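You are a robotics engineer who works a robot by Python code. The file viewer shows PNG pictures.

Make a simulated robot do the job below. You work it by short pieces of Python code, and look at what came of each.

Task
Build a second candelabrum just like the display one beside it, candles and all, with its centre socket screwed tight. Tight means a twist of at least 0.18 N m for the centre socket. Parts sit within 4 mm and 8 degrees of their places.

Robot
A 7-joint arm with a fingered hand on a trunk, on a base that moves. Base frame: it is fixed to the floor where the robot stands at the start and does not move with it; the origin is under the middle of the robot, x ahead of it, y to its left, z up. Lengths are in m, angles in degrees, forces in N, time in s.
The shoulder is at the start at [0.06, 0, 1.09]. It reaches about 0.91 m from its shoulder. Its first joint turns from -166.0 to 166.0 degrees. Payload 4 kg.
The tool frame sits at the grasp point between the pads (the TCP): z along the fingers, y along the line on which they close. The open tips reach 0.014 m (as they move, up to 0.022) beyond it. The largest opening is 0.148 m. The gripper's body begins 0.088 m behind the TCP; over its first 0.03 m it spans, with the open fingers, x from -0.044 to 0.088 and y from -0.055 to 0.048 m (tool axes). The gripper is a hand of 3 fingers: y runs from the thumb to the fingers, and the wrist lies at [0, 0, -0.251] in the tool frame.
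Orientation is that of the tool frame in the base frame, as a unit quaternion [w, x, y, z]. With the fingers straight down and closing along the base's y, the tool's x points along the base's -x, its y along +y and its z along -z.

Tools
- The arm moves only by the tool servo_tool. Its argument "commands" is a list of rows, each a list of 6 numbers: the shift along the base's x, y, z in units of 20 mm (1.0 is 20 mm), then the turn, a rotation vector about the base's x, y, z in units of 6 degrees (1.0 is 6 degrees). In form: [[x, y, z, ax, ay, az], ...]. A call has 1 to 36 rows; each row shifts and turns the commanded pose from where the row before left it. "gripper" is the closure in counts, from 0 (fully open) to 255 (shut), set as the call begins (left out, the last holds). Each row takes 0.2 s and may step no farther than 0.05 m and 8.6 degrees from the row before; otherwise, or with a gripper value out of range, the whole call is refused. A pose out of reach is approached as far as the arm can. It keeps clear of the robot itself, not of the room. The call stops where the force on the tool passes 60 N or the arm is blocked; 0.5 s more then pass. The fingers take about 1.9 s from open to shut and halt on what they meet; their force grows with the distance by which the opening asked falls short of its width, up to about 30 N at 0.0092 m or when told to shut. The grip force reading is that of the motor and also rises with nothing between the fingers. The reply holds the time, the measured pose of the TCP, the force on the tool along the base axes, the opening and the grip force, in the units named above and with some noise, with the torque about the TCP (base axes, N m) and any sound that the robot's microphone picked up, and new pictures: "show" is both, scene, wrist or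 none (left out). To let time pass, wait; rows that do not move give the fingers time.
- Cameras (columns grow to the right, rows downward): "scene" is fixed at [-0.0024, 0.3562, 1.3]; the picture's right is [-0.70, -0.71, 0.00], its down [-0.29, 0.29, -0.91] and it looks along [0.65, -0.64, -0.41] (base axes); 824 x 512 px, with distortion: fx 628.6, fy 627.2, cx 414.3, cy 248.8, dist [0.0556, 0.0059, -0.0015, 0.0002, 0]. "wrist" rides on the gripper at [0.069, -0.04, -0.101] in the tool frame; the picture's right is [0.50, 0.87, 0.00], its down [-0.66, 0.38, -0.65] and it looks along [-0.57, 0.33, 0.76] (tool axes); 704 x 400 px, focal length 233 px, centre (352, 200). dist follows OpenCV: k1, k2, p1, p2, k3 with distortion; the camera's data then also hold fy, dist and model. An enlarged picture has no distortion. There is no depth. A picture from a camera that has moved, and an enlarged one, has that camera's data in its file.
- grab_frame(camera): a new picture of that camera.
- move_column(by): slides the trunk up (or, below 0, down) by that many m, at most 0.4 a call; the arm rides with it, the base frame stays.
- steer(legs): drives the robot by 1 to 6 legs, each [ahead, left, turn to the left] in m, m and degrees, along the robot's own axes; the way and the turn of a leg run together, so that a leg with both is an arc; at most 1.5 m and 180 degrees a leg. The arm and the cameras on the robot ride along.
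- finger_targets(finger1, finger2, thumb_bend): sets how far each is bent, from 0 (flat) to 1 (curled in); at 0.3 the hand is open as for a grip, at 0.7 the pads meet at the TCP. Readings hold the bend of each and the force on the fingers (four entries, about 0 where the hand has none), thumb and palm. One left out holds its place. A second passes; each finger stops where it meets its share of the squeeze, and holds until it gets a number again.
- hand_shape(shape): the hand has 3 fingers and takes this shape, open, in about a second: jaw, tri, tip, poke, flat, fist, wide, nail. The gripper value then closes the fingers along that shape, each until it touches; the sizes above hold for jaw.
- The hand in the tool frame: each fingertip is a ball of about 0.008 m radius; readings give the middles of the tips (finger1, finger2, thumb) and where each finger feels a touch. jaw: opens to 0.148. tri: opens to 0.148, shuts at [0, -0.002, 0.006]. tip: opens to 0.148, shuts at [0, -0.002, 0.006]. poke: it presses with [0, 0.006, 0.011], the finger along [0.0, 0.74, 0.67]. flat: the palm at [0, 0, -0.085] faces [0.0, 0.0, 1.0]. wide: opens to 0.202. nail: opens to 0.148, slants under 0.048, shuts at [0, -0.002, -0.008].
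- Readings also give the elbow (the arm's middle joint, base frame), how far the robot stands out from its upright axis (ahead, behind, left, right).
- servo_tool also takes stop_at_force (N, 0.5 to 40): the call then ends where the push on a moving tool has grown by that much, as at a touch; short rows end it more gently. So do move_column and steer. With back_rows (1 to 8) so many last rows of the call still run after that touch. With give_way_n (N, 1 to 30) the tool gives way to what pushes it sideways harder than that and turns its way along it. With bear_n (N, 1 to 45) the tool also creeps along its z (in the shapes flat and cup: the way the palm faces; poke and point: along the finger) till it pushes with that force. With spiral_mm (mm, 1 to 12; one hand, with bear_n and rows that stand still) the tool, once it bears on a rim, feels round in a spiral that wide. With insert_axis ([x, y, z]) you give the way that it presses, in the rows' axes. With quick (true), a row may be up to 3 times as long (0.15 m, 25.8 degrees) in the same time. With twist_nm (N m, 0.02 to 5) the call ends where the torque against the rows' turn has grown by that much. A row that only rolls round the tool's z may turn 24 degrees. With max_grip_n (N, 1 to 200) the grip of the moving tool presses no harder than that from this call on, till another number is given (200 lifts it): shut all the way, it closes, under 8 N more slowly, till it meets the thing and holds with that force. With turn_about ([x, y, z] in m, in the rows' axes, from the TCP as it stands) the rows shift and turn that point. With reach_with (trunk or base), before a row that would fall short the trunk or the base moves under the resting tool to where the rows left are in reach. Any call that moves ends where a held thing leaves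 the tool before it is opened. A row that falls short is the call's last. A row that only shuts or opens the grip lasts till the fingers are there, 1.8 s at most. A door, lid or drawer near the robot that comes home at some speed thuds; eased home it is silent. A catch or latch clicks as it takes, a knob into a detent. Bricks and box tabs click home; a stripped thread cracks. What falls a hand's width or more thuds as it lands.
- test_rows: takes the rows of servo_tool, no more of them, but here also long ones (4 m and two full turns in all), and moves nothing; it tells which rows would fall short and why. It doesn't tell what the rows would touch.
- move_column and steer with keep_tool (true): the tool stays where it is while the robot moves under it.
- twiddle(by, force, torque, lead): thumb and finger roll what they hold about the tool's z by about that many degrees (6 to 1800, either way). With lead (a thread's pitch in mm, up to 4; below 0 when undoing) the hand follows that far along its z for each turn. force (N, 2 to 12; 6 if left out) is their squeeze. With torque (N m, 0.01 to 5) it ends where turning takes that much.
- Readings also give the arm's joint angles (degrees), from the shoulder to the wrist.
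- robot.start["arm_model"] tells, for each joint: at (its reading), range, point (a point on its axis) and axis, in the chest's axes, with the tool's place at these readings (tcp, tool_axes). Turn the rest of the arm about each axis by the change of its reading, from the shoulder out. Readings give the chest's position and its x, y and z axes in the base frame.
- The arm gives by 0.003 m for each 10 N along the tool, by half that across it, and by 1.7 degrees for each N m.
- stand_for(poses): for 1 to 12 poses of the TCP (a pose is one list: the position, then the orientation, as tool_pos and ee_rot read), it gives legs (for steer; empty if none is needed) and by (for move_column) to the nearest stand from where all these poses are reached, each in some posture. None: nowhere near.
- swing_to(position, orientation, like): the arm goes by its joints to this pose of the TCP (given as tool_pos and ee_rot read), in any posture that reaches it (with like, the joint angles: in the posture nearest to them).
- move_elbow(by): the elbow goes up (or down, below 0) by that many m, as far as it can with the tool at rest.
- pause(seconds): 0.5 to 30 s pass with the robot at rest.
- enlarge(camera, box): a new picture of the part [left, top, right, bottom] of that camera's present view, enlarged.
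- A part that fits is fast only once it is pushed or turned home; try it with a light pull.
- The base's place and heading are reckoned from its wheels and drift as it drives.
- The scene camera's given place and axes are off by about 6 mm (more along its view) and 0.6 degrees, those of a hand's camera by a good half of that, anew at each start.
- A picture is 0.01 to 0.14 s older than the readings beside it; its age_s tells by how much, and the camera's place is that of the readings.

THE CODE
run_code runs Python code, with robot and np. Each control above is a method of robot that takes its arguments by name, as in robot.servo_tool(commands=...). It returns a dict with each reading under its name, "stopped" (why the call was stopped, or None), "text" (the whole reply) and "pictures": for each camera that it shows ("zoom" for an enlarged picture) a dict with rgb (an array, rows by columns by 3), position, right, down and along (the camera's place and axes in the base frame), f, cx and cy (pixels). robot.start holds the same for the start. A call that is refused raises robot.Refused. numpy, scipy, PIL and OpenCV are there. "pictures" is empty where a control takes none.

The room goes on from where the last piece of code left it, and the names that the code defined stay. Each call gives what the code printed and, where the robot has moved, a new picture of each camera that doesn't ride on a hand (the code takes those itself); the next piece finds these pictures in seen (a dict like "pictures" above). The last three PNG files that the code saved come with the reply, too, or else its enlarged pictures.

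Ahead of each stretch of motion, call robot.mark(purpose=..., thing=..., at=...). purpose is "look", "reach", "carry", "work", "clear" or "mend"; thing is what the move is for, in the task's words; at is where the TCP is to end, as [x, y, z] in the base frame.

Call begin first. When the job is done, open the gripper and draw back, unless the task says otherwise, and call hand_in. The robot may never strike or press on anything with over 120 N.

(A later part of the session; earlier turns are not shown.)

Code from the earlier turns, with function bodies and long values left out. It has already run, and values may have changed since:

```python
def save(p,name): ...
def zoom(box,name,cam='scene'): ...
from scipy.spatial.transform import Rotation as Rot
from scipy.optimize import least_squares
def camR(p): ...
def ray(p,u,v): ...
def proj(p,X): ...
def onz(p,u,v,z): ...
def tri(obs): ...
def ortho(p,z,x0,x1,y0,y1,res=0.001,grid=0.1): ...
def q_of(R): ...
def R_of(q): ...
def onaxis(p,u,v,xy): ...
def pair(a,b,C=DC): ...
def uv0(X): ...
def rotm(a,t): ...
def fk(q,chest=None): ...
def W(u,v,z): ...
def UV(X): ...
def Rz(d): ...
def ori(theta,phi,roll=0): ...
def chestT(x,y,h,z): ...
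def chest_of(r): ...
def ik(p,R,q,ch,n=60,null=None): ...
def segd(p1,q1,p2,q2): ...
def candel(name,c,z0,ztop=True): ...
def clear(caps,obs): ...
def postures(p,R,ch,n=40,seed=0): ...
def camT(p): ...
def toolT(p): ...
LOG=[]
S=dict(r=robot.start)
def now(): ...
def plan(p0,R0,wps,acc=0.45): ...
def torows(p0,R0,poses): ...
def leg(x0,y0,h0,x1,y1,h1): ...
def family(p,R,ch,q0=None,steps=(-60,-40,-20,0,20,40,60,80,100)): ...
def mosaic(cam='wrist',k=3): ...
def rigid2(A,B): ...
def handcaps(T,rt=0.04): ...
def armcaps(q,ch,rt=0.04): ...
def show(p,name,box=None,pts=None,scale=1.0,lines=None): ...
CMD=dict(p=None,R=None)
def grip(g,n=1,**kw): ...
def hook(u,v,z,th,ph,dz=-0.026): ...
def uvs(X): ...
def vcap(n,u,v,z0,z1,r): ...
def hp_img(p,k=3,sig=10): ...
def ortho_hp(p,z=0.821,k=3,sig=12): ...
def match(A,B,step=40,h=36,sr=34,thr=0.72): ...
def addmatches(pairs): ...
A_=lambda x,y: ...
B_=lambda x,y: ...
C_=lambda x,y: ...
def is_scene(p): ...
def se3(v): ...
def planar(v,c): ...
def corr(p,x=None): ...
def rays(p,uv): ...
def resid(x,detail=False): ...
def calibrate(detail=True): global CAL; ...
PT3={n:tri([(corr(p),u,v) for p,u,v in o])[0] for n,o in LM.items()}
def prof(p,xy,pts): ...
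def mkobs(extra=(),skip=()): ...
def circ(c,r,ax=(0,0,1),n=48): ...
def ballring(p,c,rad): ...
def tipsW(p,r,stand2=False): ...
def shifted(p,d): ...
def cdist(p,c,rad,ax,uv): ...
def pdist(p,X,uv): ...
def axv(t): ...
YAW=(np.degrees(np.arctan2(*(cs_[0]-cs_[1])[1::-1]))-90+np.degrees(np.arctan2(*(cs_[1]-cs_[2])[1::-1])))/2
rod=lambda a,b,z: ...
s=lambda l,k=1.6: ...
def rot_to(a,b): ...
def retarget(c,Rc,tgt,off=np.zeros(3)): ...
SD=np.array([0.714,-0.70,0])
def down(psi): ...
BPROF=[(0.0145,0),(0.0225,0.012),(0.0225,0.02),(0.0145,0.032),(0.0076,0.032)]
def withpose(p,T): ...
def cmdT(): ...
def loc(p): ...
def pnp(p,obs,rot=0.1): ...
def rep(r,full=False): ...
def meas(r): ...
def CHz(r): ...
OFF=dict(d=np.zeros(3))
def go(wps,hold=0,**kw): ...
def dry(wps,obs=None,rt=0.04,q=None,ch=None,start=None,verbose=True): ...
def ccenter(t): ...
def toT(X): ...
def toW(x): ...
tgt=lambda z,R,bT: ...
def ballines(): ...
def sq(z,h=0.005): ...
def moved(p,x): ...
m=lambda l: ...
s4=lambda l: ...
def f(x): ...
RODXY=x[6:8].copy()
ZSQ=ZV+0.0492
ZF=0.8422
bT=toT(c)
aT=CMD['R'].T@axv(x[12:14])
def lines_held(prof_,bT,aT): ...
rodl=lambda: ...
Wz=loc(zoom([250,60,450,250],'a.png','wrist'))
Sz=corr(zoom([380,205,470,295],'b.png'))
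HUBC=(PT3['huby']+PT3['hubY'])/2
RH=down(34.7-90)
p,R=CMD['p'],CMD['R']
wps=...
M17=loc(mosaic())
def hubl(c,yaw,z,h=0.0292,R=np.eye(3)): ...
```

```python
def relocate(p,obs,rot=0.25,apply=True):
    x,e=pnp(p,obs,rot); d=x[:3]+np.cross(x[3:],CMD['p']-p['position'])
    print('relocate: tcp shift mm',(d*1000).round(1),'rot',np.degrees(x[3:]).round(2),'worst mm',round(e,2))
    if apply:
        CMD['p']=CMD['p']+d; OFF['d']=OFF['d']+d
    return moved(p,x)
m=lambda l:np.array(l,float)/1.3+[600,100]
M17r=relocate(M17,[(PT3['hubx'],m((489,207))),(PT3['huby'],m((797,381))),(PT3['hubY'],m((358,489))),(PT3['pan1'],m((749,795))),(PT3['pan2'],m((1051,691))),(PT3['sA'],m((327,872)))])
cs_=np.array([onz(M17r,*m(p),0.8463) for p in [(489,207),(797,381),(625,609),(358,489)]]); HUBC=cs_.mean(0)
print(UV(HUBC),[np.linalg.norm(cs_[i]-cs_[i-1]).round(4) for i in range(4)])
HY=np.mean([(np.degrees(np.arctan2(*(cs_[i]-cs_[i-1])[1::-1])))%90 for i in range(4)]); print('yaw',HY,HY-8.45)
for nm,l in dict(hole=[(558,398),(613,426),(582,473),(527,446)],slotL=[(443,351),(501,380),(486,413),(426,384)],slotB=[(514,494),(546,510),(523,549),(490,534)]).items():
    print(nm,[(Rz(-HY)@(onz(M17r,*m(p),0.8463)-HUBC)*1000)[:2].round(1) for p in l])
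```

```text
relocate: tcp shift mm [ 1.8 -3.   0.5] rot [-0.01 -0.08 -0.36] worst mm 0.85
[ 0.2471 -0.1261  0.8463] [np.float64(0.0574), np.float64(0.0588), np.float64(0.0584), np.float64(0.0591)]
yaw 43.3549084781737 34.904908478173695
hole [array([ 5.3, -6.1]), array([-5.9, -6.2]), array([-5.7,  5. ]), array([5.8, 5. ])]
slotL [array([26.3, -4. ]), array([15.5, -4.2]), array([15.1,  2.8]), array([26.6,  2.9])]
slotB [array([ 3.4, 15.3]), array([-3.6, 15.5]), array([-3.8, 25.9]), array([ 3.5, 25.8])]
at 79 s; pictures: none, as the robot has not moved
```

```python
RH=down(HY-8.45-90); GH=np.r_[HUBC[:2],0.8445]-RH@[0,-0.001,0]
r=go([(GH+[0,0,0.03],RH,0.1,0.01),(GH,RH,0.1)])
r=grip(255,max_grip_n=20)
zb=loc(zoom([240,100,460,270],'a.png','wrist')); show(zb,'a.png',scale=1.4,lines=hubl(HUBC,HY,0.8463))
```

```text
t 80.2 stop  | uv [ 0.2464 -0.1268  0.8431] F [0.2, 0.5, -0.5] T [-0.01, -0.04, 0.0] gap 0.0878 grip 0.1 ff [0.1, 0.1, 0.0, 0.0] 
  q [38.2, 68.1, 56.2, 71.8, 123.4, -68.0, -43.7] tips [[0.0451, 0.0261, 0.0059], [-0.0452, 0.0261, 0.0062], [-0.0001, -0.0515, 0.0056]] touch None
  cmd-meas mm [-0.2 -0.3  1. ] deg [-0.16 -0.09  0.26]
t 82.6 stop  | uv [ 0.2466 -0.127   0.8431] F [0.19, 0.16, -0.01] T [0.01, 0.01, 0.01] gap 0.0572 grip 19.8 ff [19.7, 19.2, 9.9, 0.0] 
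  q [38.1, 68.1, 56.2, 71.7, 123.4, -68.1, -43.7] tips [[0.0337, 0.017, 0.0055], [-0.0329, 0.0167, 0.0049], [0.0007, -0.0293, 0.0044]] touch [[0.0297, 0.0174, 0.0053], [-0.0289, 0.0172, 0.005], [-0.0008, -0.0245, 0.0043]]
at 83 s; pictures: scene, a.png
```

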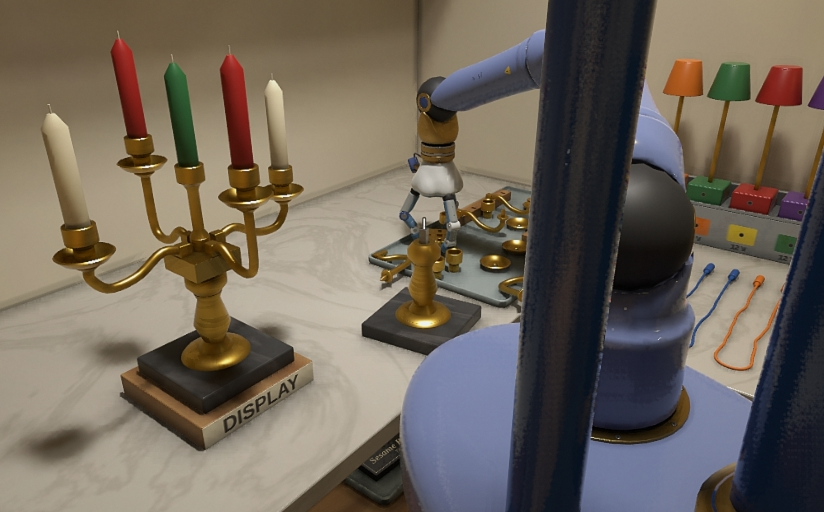

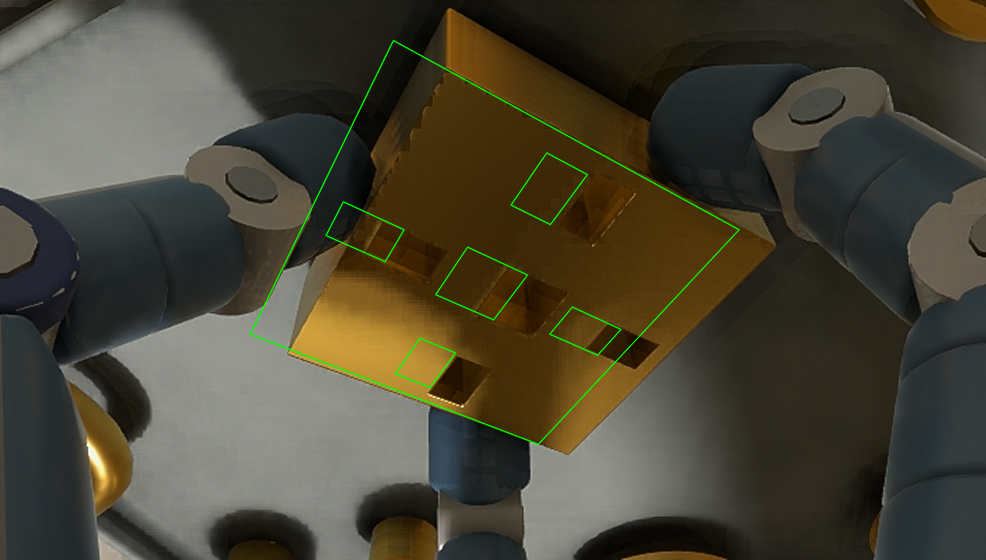

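```python
cs_=np.array([onz(zb,*np.array(p)/1.4,0.8463) for p in [(446,72),(777,246),(569,455),(288,352)]]); print(toT(cs_.mean(0)),np.mean([(np.degrees(np.arctan2(*(cs_[i]-cs_[i-1])[1::-1])))%90 for i in range(4)]))
bT=toT(np.r_[cs_.mean(0)[:2],0.8238]); RH2=down(YAW-8.45)
wps=[(GH+[0,0,0.05],RH,0.12,0.03),(W(0.17,0.03,1.04),down(-15),0.22,0.04),(tgt(1.018,RH2,bT),RH2,0.2,0.01),(tgt(1.000,RH2,bT),RH2,0.08)]
dry(wps,rt=0.036,obs=mkobs(skip=('rod',)))
robot.mark(purpose='carry',thing='square hub',at=[float(x) for x in tgt(0.957,RH2,bT)])
r=go(wps,hold=2)
M18=loc(mosaic()); Sz=corr(zoom([375,175,475,275],'b.png'))
show(M18,'a.png',box=[650,50,1500,850],scale=1.3,lines=hubl(toW(bT),YAW,toW(bT)[2]+0.0225)+rodl()); show(Sz,'b.png',scale=1.4,lines=hubl(toW(bT),YAW,toW(bT)[2]+0.0225)[:2]+rodl())
```

```text
[-0.      0.0063 -0.0018] 43.62431796530426
rows 14 ikerr 0.0000 clear 0.0486 ('f1', 'arm1') q_end [ 69.  42. 102. 125. 137. -72. -75.] elbow [-0.2    0.013  1.348] margin [94. 51. 43. 22. 26. 38. 97.] maxstep 7.0
 test: every row is in reach
t 83.9 stop stopped in row 5: the held thing left the tool; the commanded pose is now the measured one | uv [ 0.2371 -0.1093  0.9119] F [-0.1, -0.4, -0.3] T [-0.08, -0.02, 0.04] gap 0.0202 grip 0.1 ff [0.1, 0.1, 0.0, 0.1] 
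  q [41.0, 60.8, 60.8, 76.2, 126.9, -72.5, -46.7] tips [[0.0171, 0.0101, 0.0053], [-0.0167, 0.0096, 0.0062], [0.0, -0.02, 0.0062]] touch None
  stopped at [ 0.237  -0.1075  0.9118] short of the end by mm [-171.5  205.8  108.9]
at 84 s; pictures: scene, a.png, b.png
```

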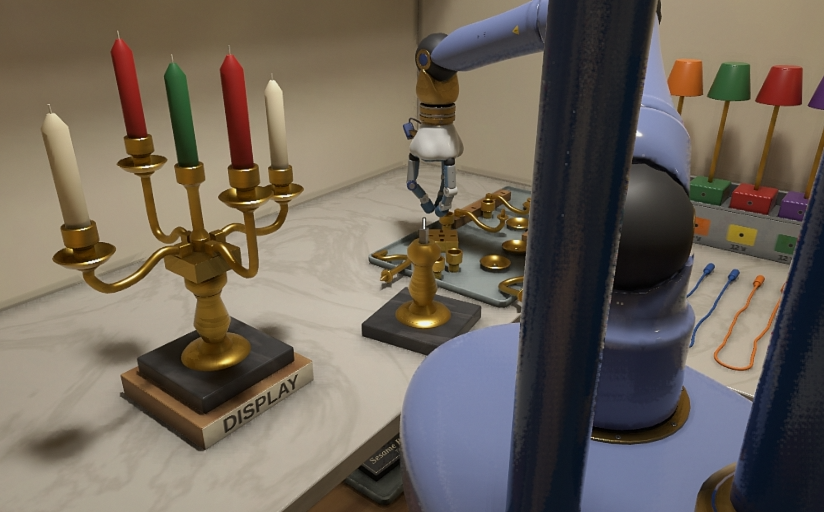

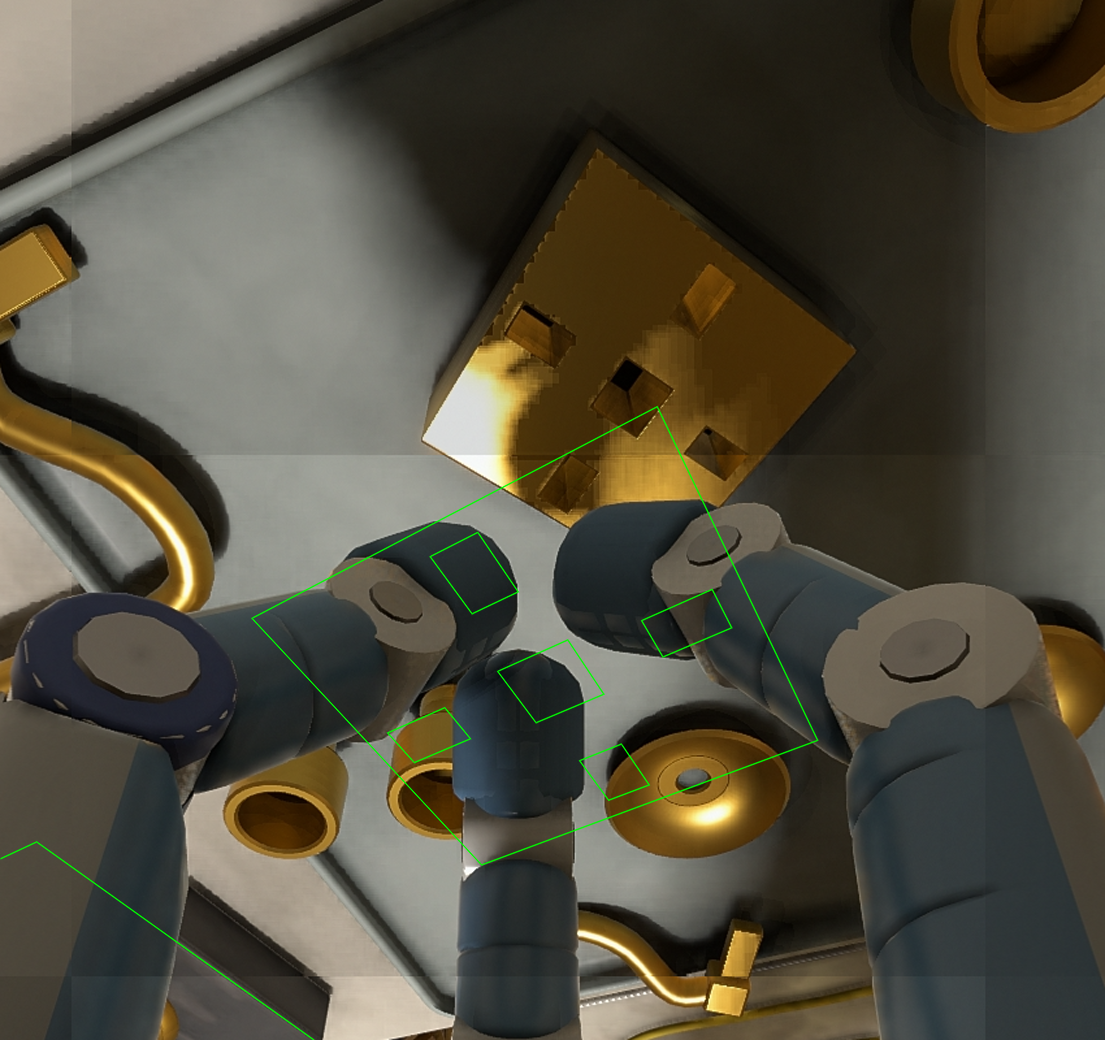

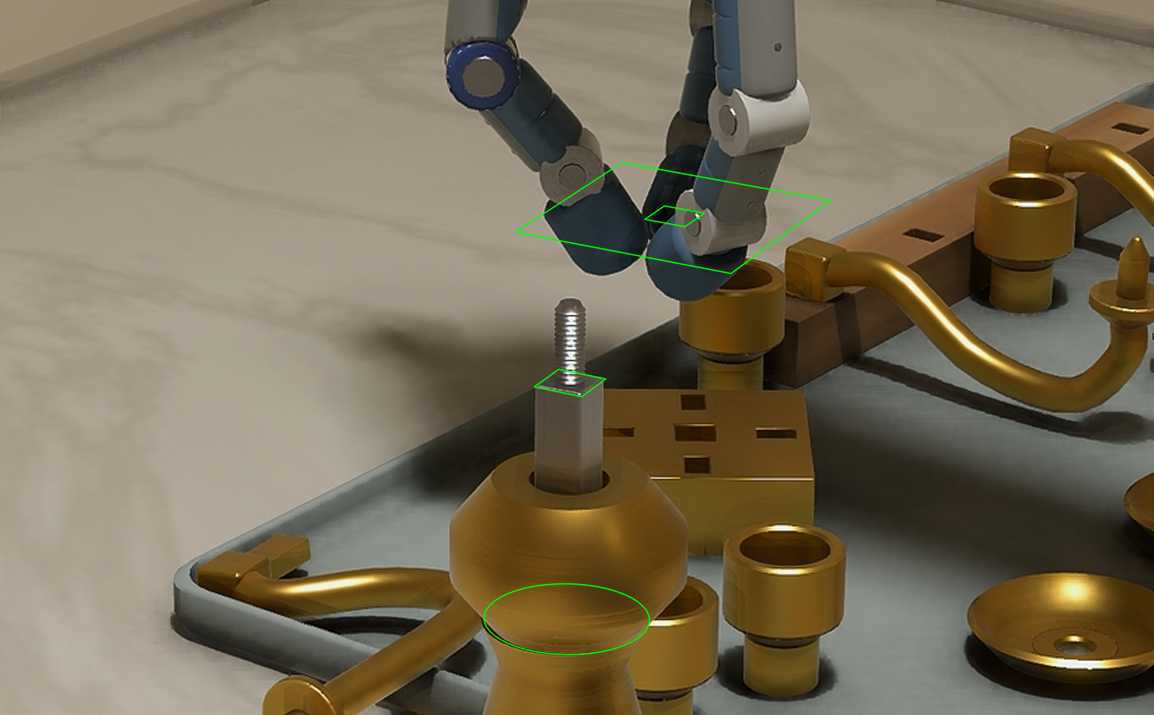

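```python
print(S['r']['text']); print([(l[0]['bend'][2],l[0]['fingertips'][2][1]) for l in LOG[::3]])
CMD['R']=now()[1]; M18=withpose(M18,cmdT())
m=lambda l:np.array(l,float)/1.3+[650,50]
M18r=relocate(M18,[(PT3['pan1'],m((693,779))),(PT3['sA'],m((280,820))),(PT3['Bblock'],m((727,993))),(PT3['sD'],m((1060,-10)))][:3],rot=0.1)
cs_=np.array([onz(M18r,*m(p),0.8463) for p in [(597,149),(857,351),(422,440)]]); HUBC=(cs_[1]+cs_[2])/2
HY=np.mean([np.degrees(np.arctan2(*(cs_[i]-cs_[0])[1::-1]))%90 for i in (1,2)]); print(UV(HUBC),HY-8.45,np.linalg.norm(cs_[1]-cs_[0]),np.linalg.norm(cs_[2]-cs_[0]),UV(onz(M18r,*m((632,396)),0.8463)))
```

```text
time_s: 83.9
tool_pos: [0.7248, -0.3996, 0.9129]
ee_rot: [0.0, 0.934, -0.358, 0.003]
force: [-0.1, -0.4, -0.3]
wrist_torque: [-0.08, -0.02, 0.04]
finger_gap: 0.0202
grip_force: 0.1
shape: jaw
bend: [0.64, 0.64, 0.64]
finger forces: [0.1, 0.1, 0.0, 0.0, 0.0, 0.1]
fingertips: [[0.0171, 0.0101, 0.0053], [-0.0167, 0.0096, 0.0062], [0.0, -0.02, 0.0062]]
joint angles: [41.0, 60.8, 60.8, 76.2, 126.9, -72.5, -46.7]
elbow: [0.4072, -0.375, 1.2403]
joints allow a turn about the tool's z of: [240.0, -130.0]
trunk travel left (down, up): [-0.526, 0.064]
robot x, y, heading: [0.1815, -0.1044, -20.5]
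stands out: [0.72, 0.338, 0.32, 0.298]
chest position: [0.1788, -0.1068, 1.0902]
chest axes: [[0.9381, -0.3463, 0.0007], [0.3463, 0.9381, -0.0002], [-0.0006, 0.0005, 1.0]]
stopped in row 5: the held thing left the tool; the commanded pose is now the measured one
[(0.3, -0.0815), (0.54, -0.0384), (0.56, -0.034), (0.66, -0.0152), (0.58, -0.0304), (0.7, -0.0028), (0.5, -0.0466), (0.6, -0.026), (0.59, -0.0262), (0.52, -0.0416), (0.61, -0.0241), (0.61, -0.0229), (0.46, -0.0515), (0.64, -0.02)]
relocate: tcp shift mm [ 0.6 -0.9  2.3] rot [ 0.04 -0.06  0.1 ] worst mm 0.42
[ 0.2389 -0.1329  0.8463] 36.71571781743795 0.05858543520010678 0.058065071553048 [ 0.2391 -0.1328  0.8463]
at 84 s; pictures: none, as the robot has not moved
```

```python
RH=down(HY-8.45-90); GH=np.r_[HUBC[:2],0.8415]-RH@[0,-0.026,0]
robot.mark(purpose='mend',thing='square hub',at=[float(v) for v in GH])
r=rep(robot.finger_targets(finger1=0.585,finger2=0.585,thumb_bend=0.36))
print(r['bend'])
```

```text
t 85.7 stop  | uv [ 0.2372 -0.1097  0.9116] F [-0.26, -0.1, 0.19] T [0.01, -0.04, -0.02] gap 0.0651 grip 0.0 ff [0.1, 0.0, 0.0, 0.1] 
  q [41.1, 60.8, 60.8, 76.1, 126.8, -72.5, -46.8] tips [[0.0263, 0.0156, 0.0057], [-0.0263, 0.0148, 0.0055], [-0.0002, -0.061, 0.0106]] touch None
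[0.58, 0.58, 0.5]
at 86 s; pictures: scene
```

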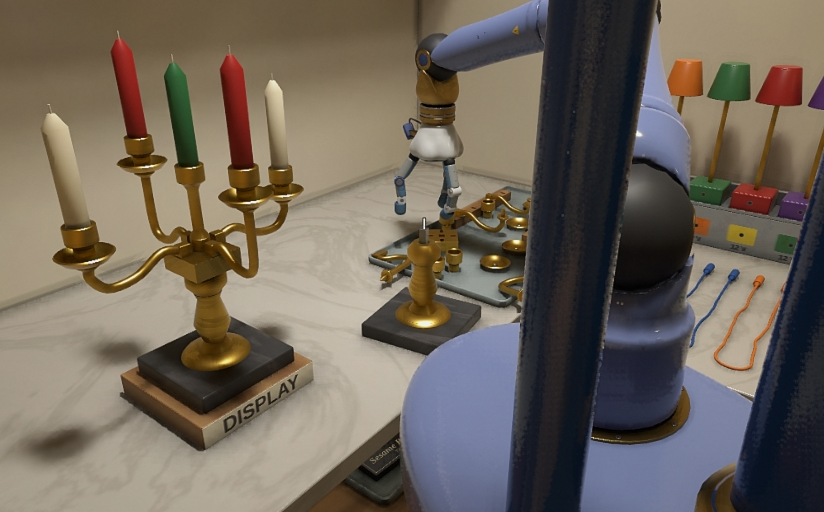

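```python
r=go([(GH+[0,0,0.032],RH,0.12)],hold=1,max_grip_n=26); print(r['bend'])
zb=loc(zoom([200,60,480,290],'a.png','wrist')); show(zb,'a.png',scale=1.4,lines=hubl(HUBC,HY,0.8463))
```

```text
t 86.9 stop  | uv [ 0.2175 -0.15    0.8716] F [0.1, 0.2, 1.1] T [-0.02, 0.01, 0.0] gap 0.0763 grip 0.1 ff [0.0, 0.0, 0.0, 0.0] 
  q [43.2, 65.3, 57.9, 73.4, 125.1, -70.1, -48.7] tips [[0.0263, 0.0156, 0.0057], [-0.0263, 0.0148, 0.0055], [-0.0001, -0.0723, 0.0061]] touch None
  cmd-meas mm [0.1 1.2 1.9] deg [ 0.06  0.01 -0.23]
[0.58, 0.58, 0.38]
at 87 s; pictures: scene, a.png
```

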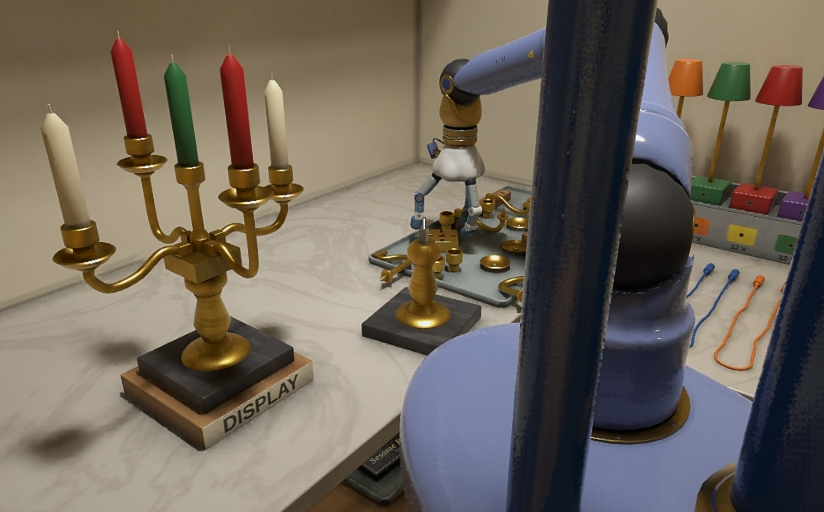

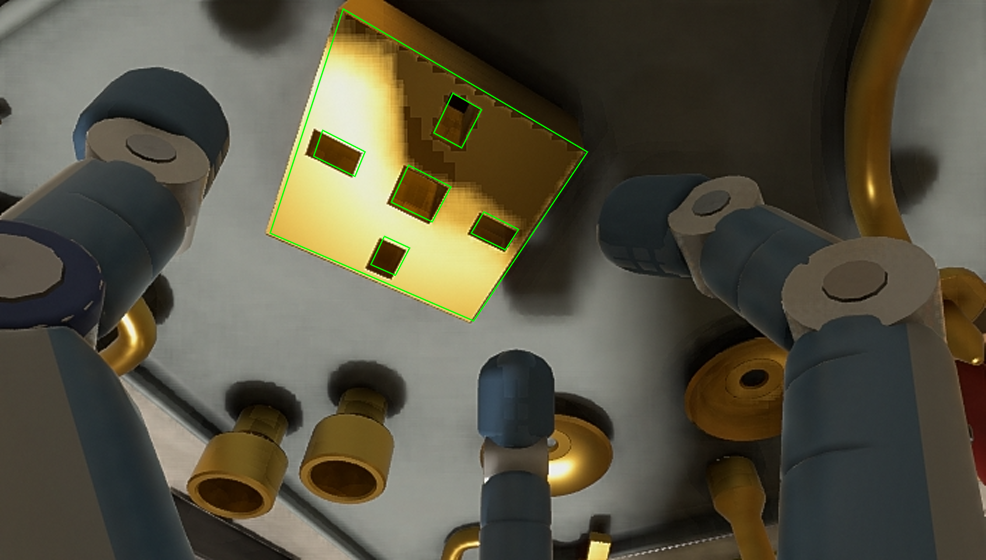

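```python
GH=np.r_[HUBC[:2],0.8415]-RH@[0,-0.0238,0]
r=go([(GH+[0,0,0.012],RH,0.08,0.004),(GH,RH,0.08)])
r=rep(robot.finger_targets(thumb_bend=0.7)); r=rep(robot.pause(seconds=0.8))
zb=loc(zoom([170,70,450,290],'a.png','wrist')); show(zb,'a.png',scale=1.4,lines=hubl(HUBC,HY,0.8463))
```

```text
t 88.0 stop  | uv [ 0.2196 -0.1469  0.839 ] F [-0.3, -0.3, -0.1] T [0.02, -0.04, -0.02] gap 0.0763 grip 0.0 ff [0.0, 0.1, 0.1, 0.1] 
  q [42.2, 67.9, 56.2, 73.7, 123.3, -67.2, -47.5] tips [[0.0263, 0.0156, 0.0057], [-0.0263, 0.0148, 0.0055], [-0.0001, -0.0723, 0.0061]] touch None
  cmd-meas mm [-0.3  0.   1.9] deg [ 0.02  0.08 -0.13]
t 89.2 stop  | uv [ 0.22   -0.1468  0.8433] F [0.52, 1.28, 2.8] T [0.25, -0.31, 0.06] gap 0.0598 grip 16.8 ff [7.7, 8.1, 19.0, 0.0] 
  q [42.8, 67.8, 56.7, 74.0, 123.6, -66.9, -47.9] tips [[0.0261, 0.0162, 0.0059], [-0.0273, 0.0162, 0.006], [0.0001, -0.0539, 0.012]] touch [[0.0257, 0.0098, 0.0062], [-0.0272, 0.0095, 0.0062], [0.0004, -0.05, 0.0093]]
t 90.0 stop  | uv [ 0.2199 -0.1469  0.8433] F [-0.68, 0.15, 5.48] T [0.29, -0.32, 0.06] gap 0.0598 grip 18.0 ff [7.9, 8.3, 19.5, 0.1] 
  q [42.8, 67.8, 56.7, 74.0, 123.6, -66.9, -47.9] tips [[0.0261, 0.0162, 0.0059], [-0.0271, 0.0156, 0.0052], [0.0001, -0.0539, 0.012]] touch [[0.0253, 0.0099, 0.0063], [-0.0271, 0.0097, 0.0058], [0.0, -0.0495, 0.0094]]
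at 90 s; pictures: scene, a.png
```

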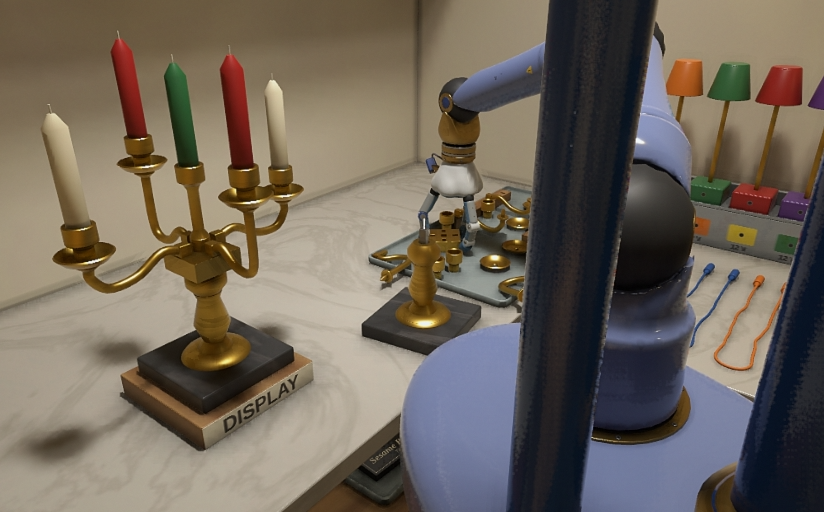

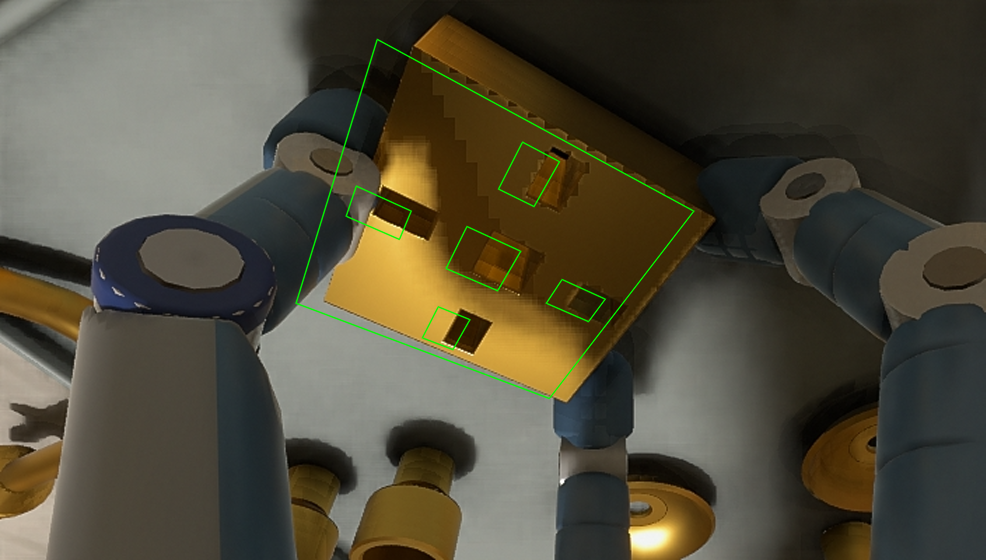

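```python
r=go([(GH+[0,0,0.02],RH,0.03)],hold=3)
zb=loc(zoom([170,70,450,290],'a.png','wrist')); show(zb,'a.png',scale=1.4); Sz=corr(zoom([400,190,490,270],'b.png'))
```

```text
t 91.4 stop  | uv [ 0.2203 -0.149   0.8606] F [-0.09, -0.05, -3.91] T [-0.08, 0.05, 0.02] gap 0.0598 grip 15.8 ff [7.8, 8.0, 15.9, 0.0] 
  q [42.5, 66.1, 57.2, 73.5, 124.4, -69.1, -48.0] tips [[0.0258, 0.014, 0.0059], [-0.0274, 0.0152, 0.0048], [0.0001, -0.0539, 0.012]] touch [[0.026, 0.01, 0.0061], [-0.0269, 0.0103, 0.0068], [0.0007, -0.0485, 0.0052]]
  cmd-meas mm [-1.3  1.   1.3] deg [-0.19  0.05 -0.13]
at 91 s; pictures: scene, a.png, b.png
```

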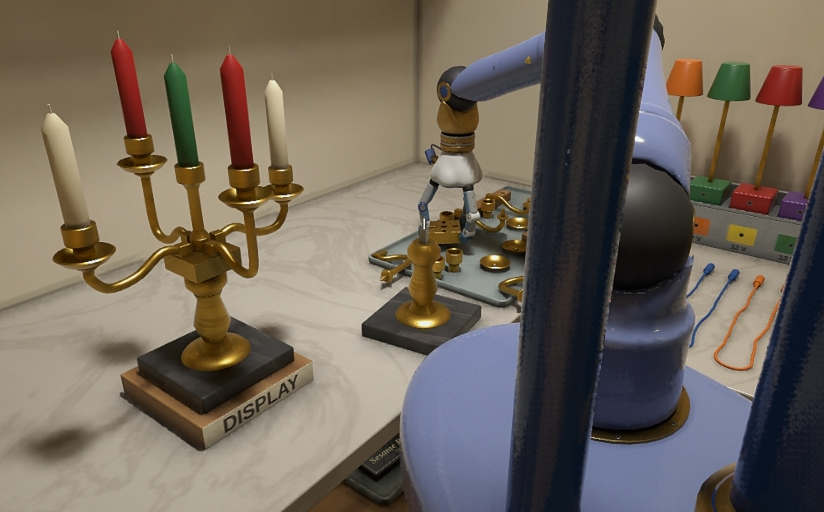

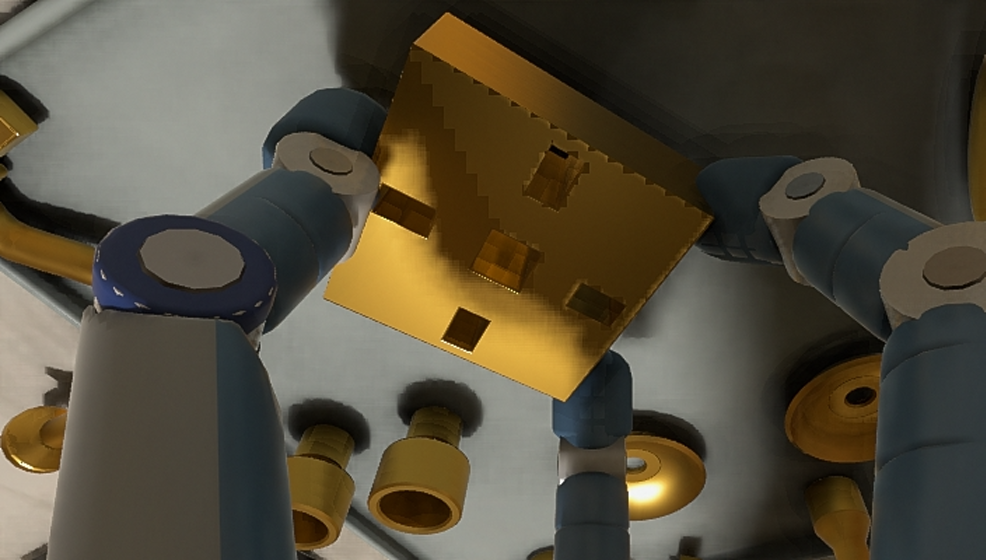

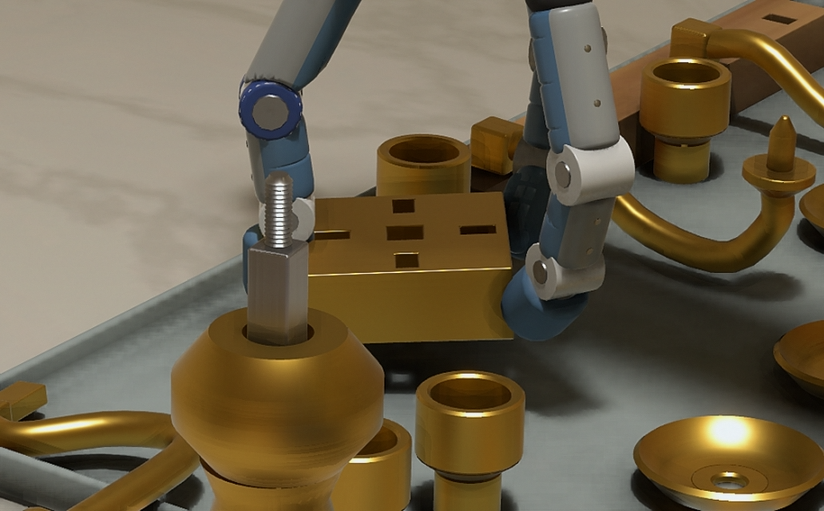

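```python
def fitrigid(obs,p0,R0,free=None):
    "obs: (picture, model point, pixel); returns position, rotation"
    def f(x):
        R=Rot.from_rotvec(x[3:]).as_matrix()@R0
        return np.concatenate([pdist(p,x[:3]+R@np.array(X),np.array(uv,float)) for p,X,uv in obs])*1000
    r=least_squares(f,np.r_[p0,0,0,0],x_scale=0.001); print('fit worst mm',np.abs(r.fun).max().round(2))
    return r.x[:3],Rot.from_rotvec(r.x[3:]).as_matrix()@R0
h=0.02925; s4=lambda l:np.array(l,float)/1.4
obs=[(zb,(h,-h,0),s4((413,45))),(zb,(-h,-h,0),s4((712,218))),(zb,(-h,h,0),s4((565,401))),(zb,(h,h,0),s4((323,298))),(zb,(h,-h,-0.0225),s4((447,12))),(zb,(0,0.0207,0),s4((467,330)))]
hp_,hR=fitrigid(obs,np.r_[HUBC[:2],0.866],Rz(HY)); print(hp_,np.degrees(Rot.from_matrix(hR).as_euler('xyz')))
print([ (proj(Sz,hp_+hR@np.array(X))[0]).round(0) for X in [(-h,-h,0),(-h,h,0),(-h,h,-0.0225),(0,0,0)]],'seen',(502,193),(511,268),(514,340),(405,232))
bT=toT(hp_+hR@[0,0,-0.0225]); hRT=CMD['R'].T@hR
RH2=Rz(YAW+90)@hRT.T; print(bT,np.degrees(Rot.from_matrix(RH2@CMD['R'].T).as_rotvec()))
wps=[(CMD['p']+[0,0,0.03],RH,0.12,0.02),(W(0.16,0.02,1.04),down(-15),0.2,0.04),(tgt(1.018,RH2,bT),RH2,0.18,0.01),(tgt(1.000,RH2,bT),RH2,0.08)]
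dry(wps,rt=0.04,obs=mkobs(skip=('rod',)))
robot.mark(purpose='carry',thing='square hub',at=[float(x) for x in tgt(0.957,RH2,bT)])
r=go(wps,hold=2)
M19=loc(mosaic()); Sz=corr(zoom([375,175,475,275],'b.png'))
hl=lambda:hubl(toW(bT),YAW,toW(bT)[2]+0.0225)
show(M19,'a.png',box=[550,0,1450,800],scale=1.3,lines=hl()+rodl()); show(Sz,'b.png',scale=1.4,lines=hl()[:2]+rodl())
```

```text
fit worst mm 0.28
[ 0.7262 -0.4275  0.8638] [ 0.1588  2.7992 44.8786]
[array([503., 195.]), array([514., 271.]), array([515., 344.]), array([407., 235.])] seen (502, 193) (511, 268) (514, 340) (405, 232)
[ 0.0001 -0.0184  0.0202] [ 2.8204 -0.8611 62.7686]
rows 14 ikerr 0.0000 clear 0.0281 ('f1', 'arm1') q_end [ 70.  44.  99. 121. 137. -73. -80.] elbow [-0.204 -0.001  1.336] margin [94. 53. 46. 26. 25. 39. 91.] maxstep 7.0
 test: every row is in reach
t 94.7 stop  | uv [0.1015 0.0934 1.0183] F [0.32, 0.11, -3.82] T [-0.1, -0.04, 0.02] gap 0.0599 grip 15.8 ff [7.8, 8.2, 16.0, 0.1] 
  q [69.5, 45.0, 99.0, 121.2, 136.4, -73.6, -79.9] tips [[0.0258, 0.014, 0.0059], [-0.0274, 0.0152, 0.0048], [0.0001, -0.0539, 0.012]] touch [[0.0253, 0.01, 0.0062], [-0.0264, 0.0101, 0.0064], [-0.0003, -0.0493, 0.0051]]
  cmd-meas mm [-0.1  1.7  0.6] deg [ 0.08 -0.05  0.03]
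at 95 s; pictures: scene, a.png, b.png
```

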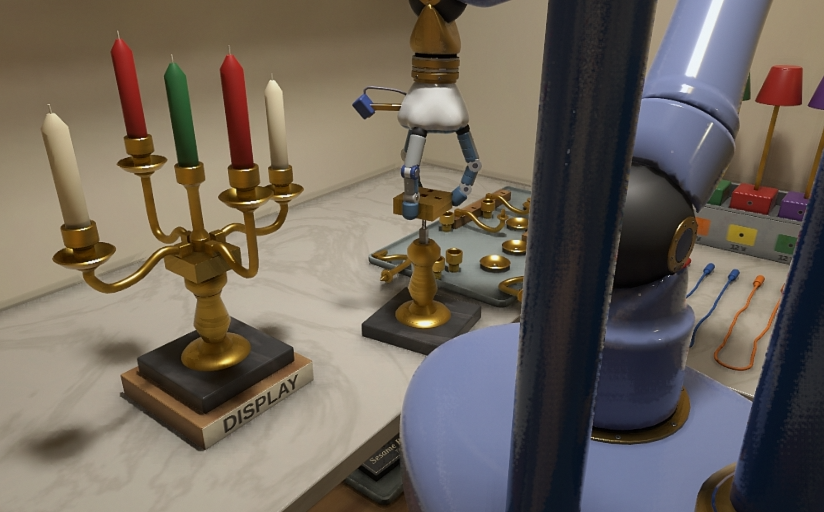

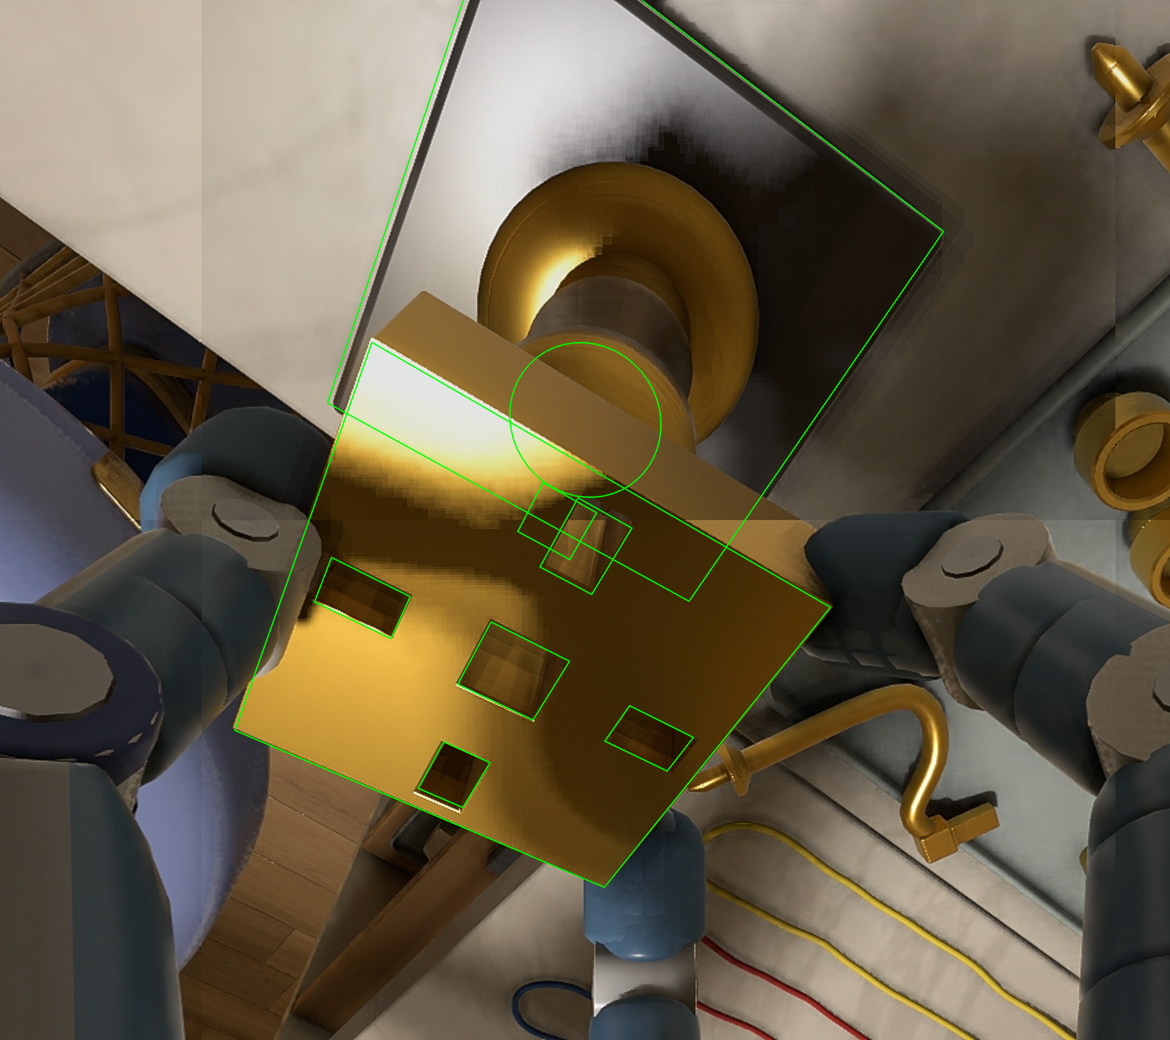

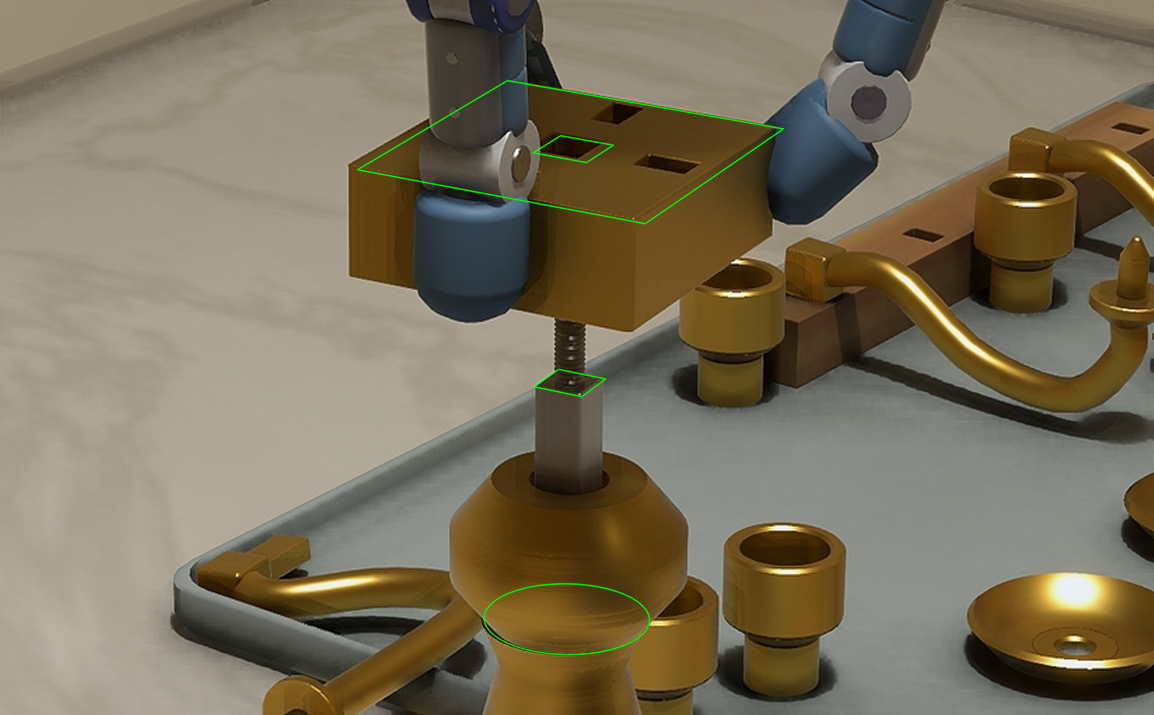

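```python
m=lambda l:np.array(l,float)/1.3+[550,0]
def handmove(x):  # rigid error of the hand about the TCP
    R=Rot.from_rotvec(x[3:6]).as_matrix(); T=cmdT(); T[:3,:3]=R@T[:3,:3]; T[:3,3]+=x[:3]; return T
def f(x):
    T=handmove(x); w=withpose(M19,T); c=T[:3,:3]@bT+T[:3,3]; R=T[:3,:3]@hRT@Rz(-90); H=lambda a,b,z:c+R@[a,b,z]
    o=[pdist(Sz,H(h,h,0.0225),s4((349,165))),pdist(Sz,H(-h,h,0.0225),s4((636,218))),pdist(Sz,H(-h,h,0),s4((634,331))),pdist(Sz,H(h,h,0),s4((349,276))),pdist(Sz,H(-h,-h,0),s4((772,236))),pdist(Sz,H(0,0,0.0225),s4((567,147)))]
    o+=[cdist(w,np.r_[RODXY,ZF+0.001],x[6],[0,0,1],m([(478,300),(759,320),(615,162),(520,201),(715,205),(735,400)]))]
    o+=[pdist(w,PT3['tipA'],m((1097,45)))*0.3,pdist(w,PT3['tipB'],m((689,789)))*0.3,pdist(w,rod(0.064,-0.064,ZF),m((943,233)))*0.5,x[3:6]*0.08]
    return np.concatenate(o)*1000
r_=least_squares(f,np.r_[np.zeros(6),0.038],x_scale=0.001); x=r_.x; print(x[:3]*1000,np.degrees(x[3:6]),x[6],r_.fun.round(1))
print('rod top seen-predicted',s4((568.5,383))-proj(Sz,np.r_[RODXY,ZSQ])[0],'stud',onaxis(Sz,*s4((569.5,350)),RODXY))
```

```text
[0.6138 1.3626 1.3461] [ 0.0857  0.1173 -0.2453] 0.039557607280940585 [-0.1 -0.4  0.1 -0.2 -0.   0.8  0.1  0.5  0.2  0.  -0.3 -0.8  0.3  0.2 -0.5 -0.   0.3 -0.3 -0.2 -0.1 -0.4  0.   0.2  0.3  0.1  0.2 -0.3]
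rod top seen-predicted [-1.1556  0.0481] stud (array([ 0.5539, -0.1996,  0.9826]), 0.0002034970556397814)
at 95 s; pictures: none, as the robot has not moved
```

```python
T=handmove(x); CMD['p']=T[:3,3].copy(); CMD['R']=T[:3,:3].copy(); OFF['d']=OFF['d']+x[:3]
tg2=lambda z:tgt(z,RH2,bT)+[0.0001,0.0001,0]
r=go([(tg2(0.998),RH2,0.02,0.001),(tg2(0.980),RH2,0.025,0.001),(tg2(0.972),RH2,0.008,0.001),(tg2(0.955),RH2,0.015)],stop_at_force=3.5)
print('hub bottom',toW(bT))
Sz=corr(zoom([375,195,475,295],'b.png')); show(Sz,'b.png',scale=1.4,lines=hl()[:2]+rodl())
```

```text
t 97.6 stop stopped in row 12: the force on the tool changed by as much as was asked; the commanded po | uv [0.101  0.0938 0.9905] F [-0.8, -0.1, -3.7] T [-0.08, -0.02, 0.04] gap 0.0599 grip 16.5 ff [7.9, 8.3, 16.2, 0.0] 
  q [67.8, 46.2, 95.0, 123.7, 133.4, -70.0, -78.5] tips [[0.026, 0.0151, 0.005], [-0.0273, 0.0159, 0.005], [0.0001, -0.0539, 0.012]] touch [[0.0251, 0.0093, 0.006], [-0.0266, 0.0109, 0.0057], [-0.0002, -0.0485, 0.0054]]
  stopped at [0.1017 0.0961 0.9929] short of the end by mm [  0.    0.  -18.6]
hub bottom [ 0.5539 -0.1996  0.9736]
at 98 s; pictures: scene, b.png
```

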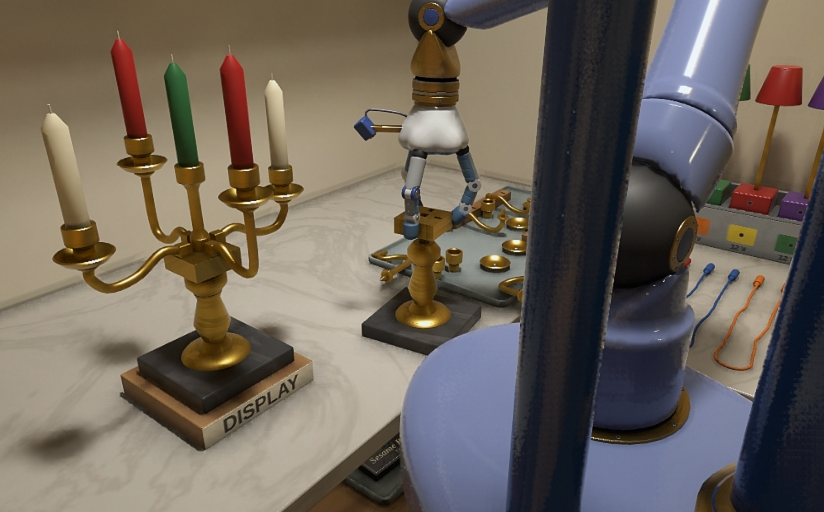

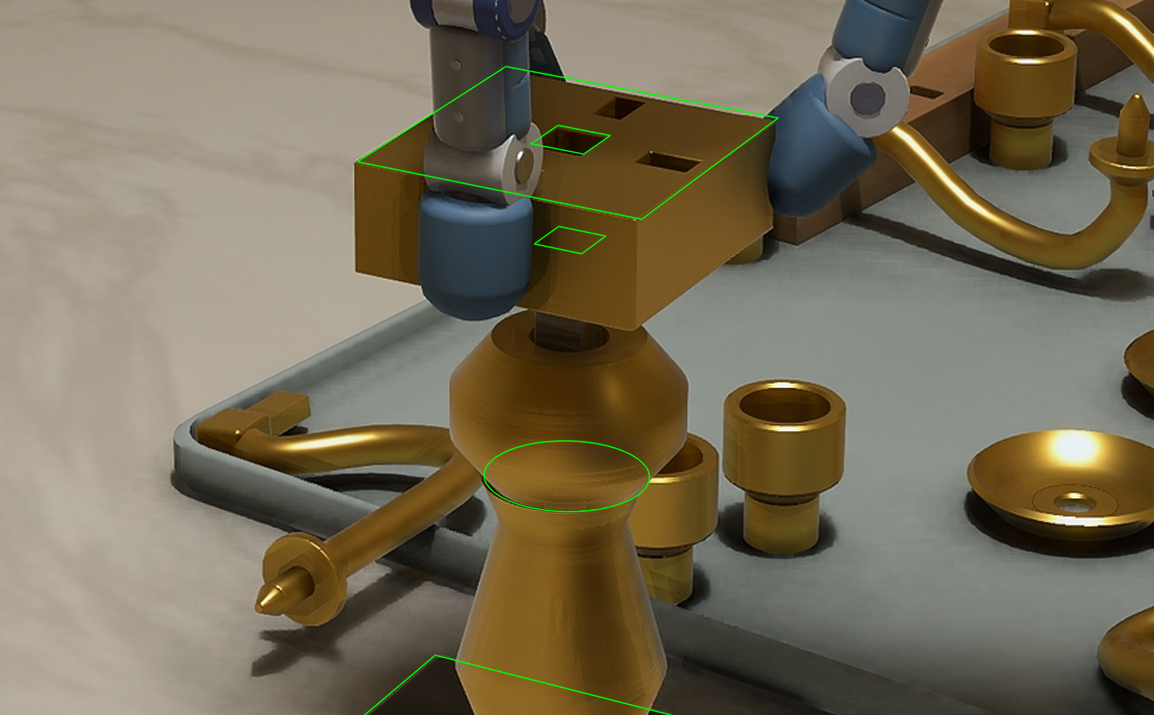

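```python
r=go([(tg2(0.954),RH2,0.015)],stop_at_force=6)
print('hub bottom',toW(bT))
Sz=corr(zoom([375,195,475,295],'b.png')); show(Sz,'b.png',scale=1.4,lines=hl()[:2])
```

```text
t 99.3 stop  | uv [0.1012 0.095  0.9718] F [-0.5, 0.2, 0.5] T [-0.08, 0.02, 0.02] gap 0.0599 grip 16.1 ff [8.2, 8.4, 16.4, 0.0] 
  q [66.5, 47.0, 92.3, 125.1, 131.2, -67.6, -77.4] tips [[0.026, 0.0151, 0.005], [-0.0275, 0.015, 0.0044], [0.0001, -0.0539, 0.012]] touch [[0.0258, 0.0106, 0.0066], [-0.0276, 0.0091, 0.0061], [-0.0001, -0.0488, 0.0038]]
  cmd-meas mm [0.2 2.  0.7] deg [ 0.16  0.04 -0.13]
hub bottom [ 0.5539 -0.1996  0.954 ]
at 99 s; pictures: scene, b.png
```

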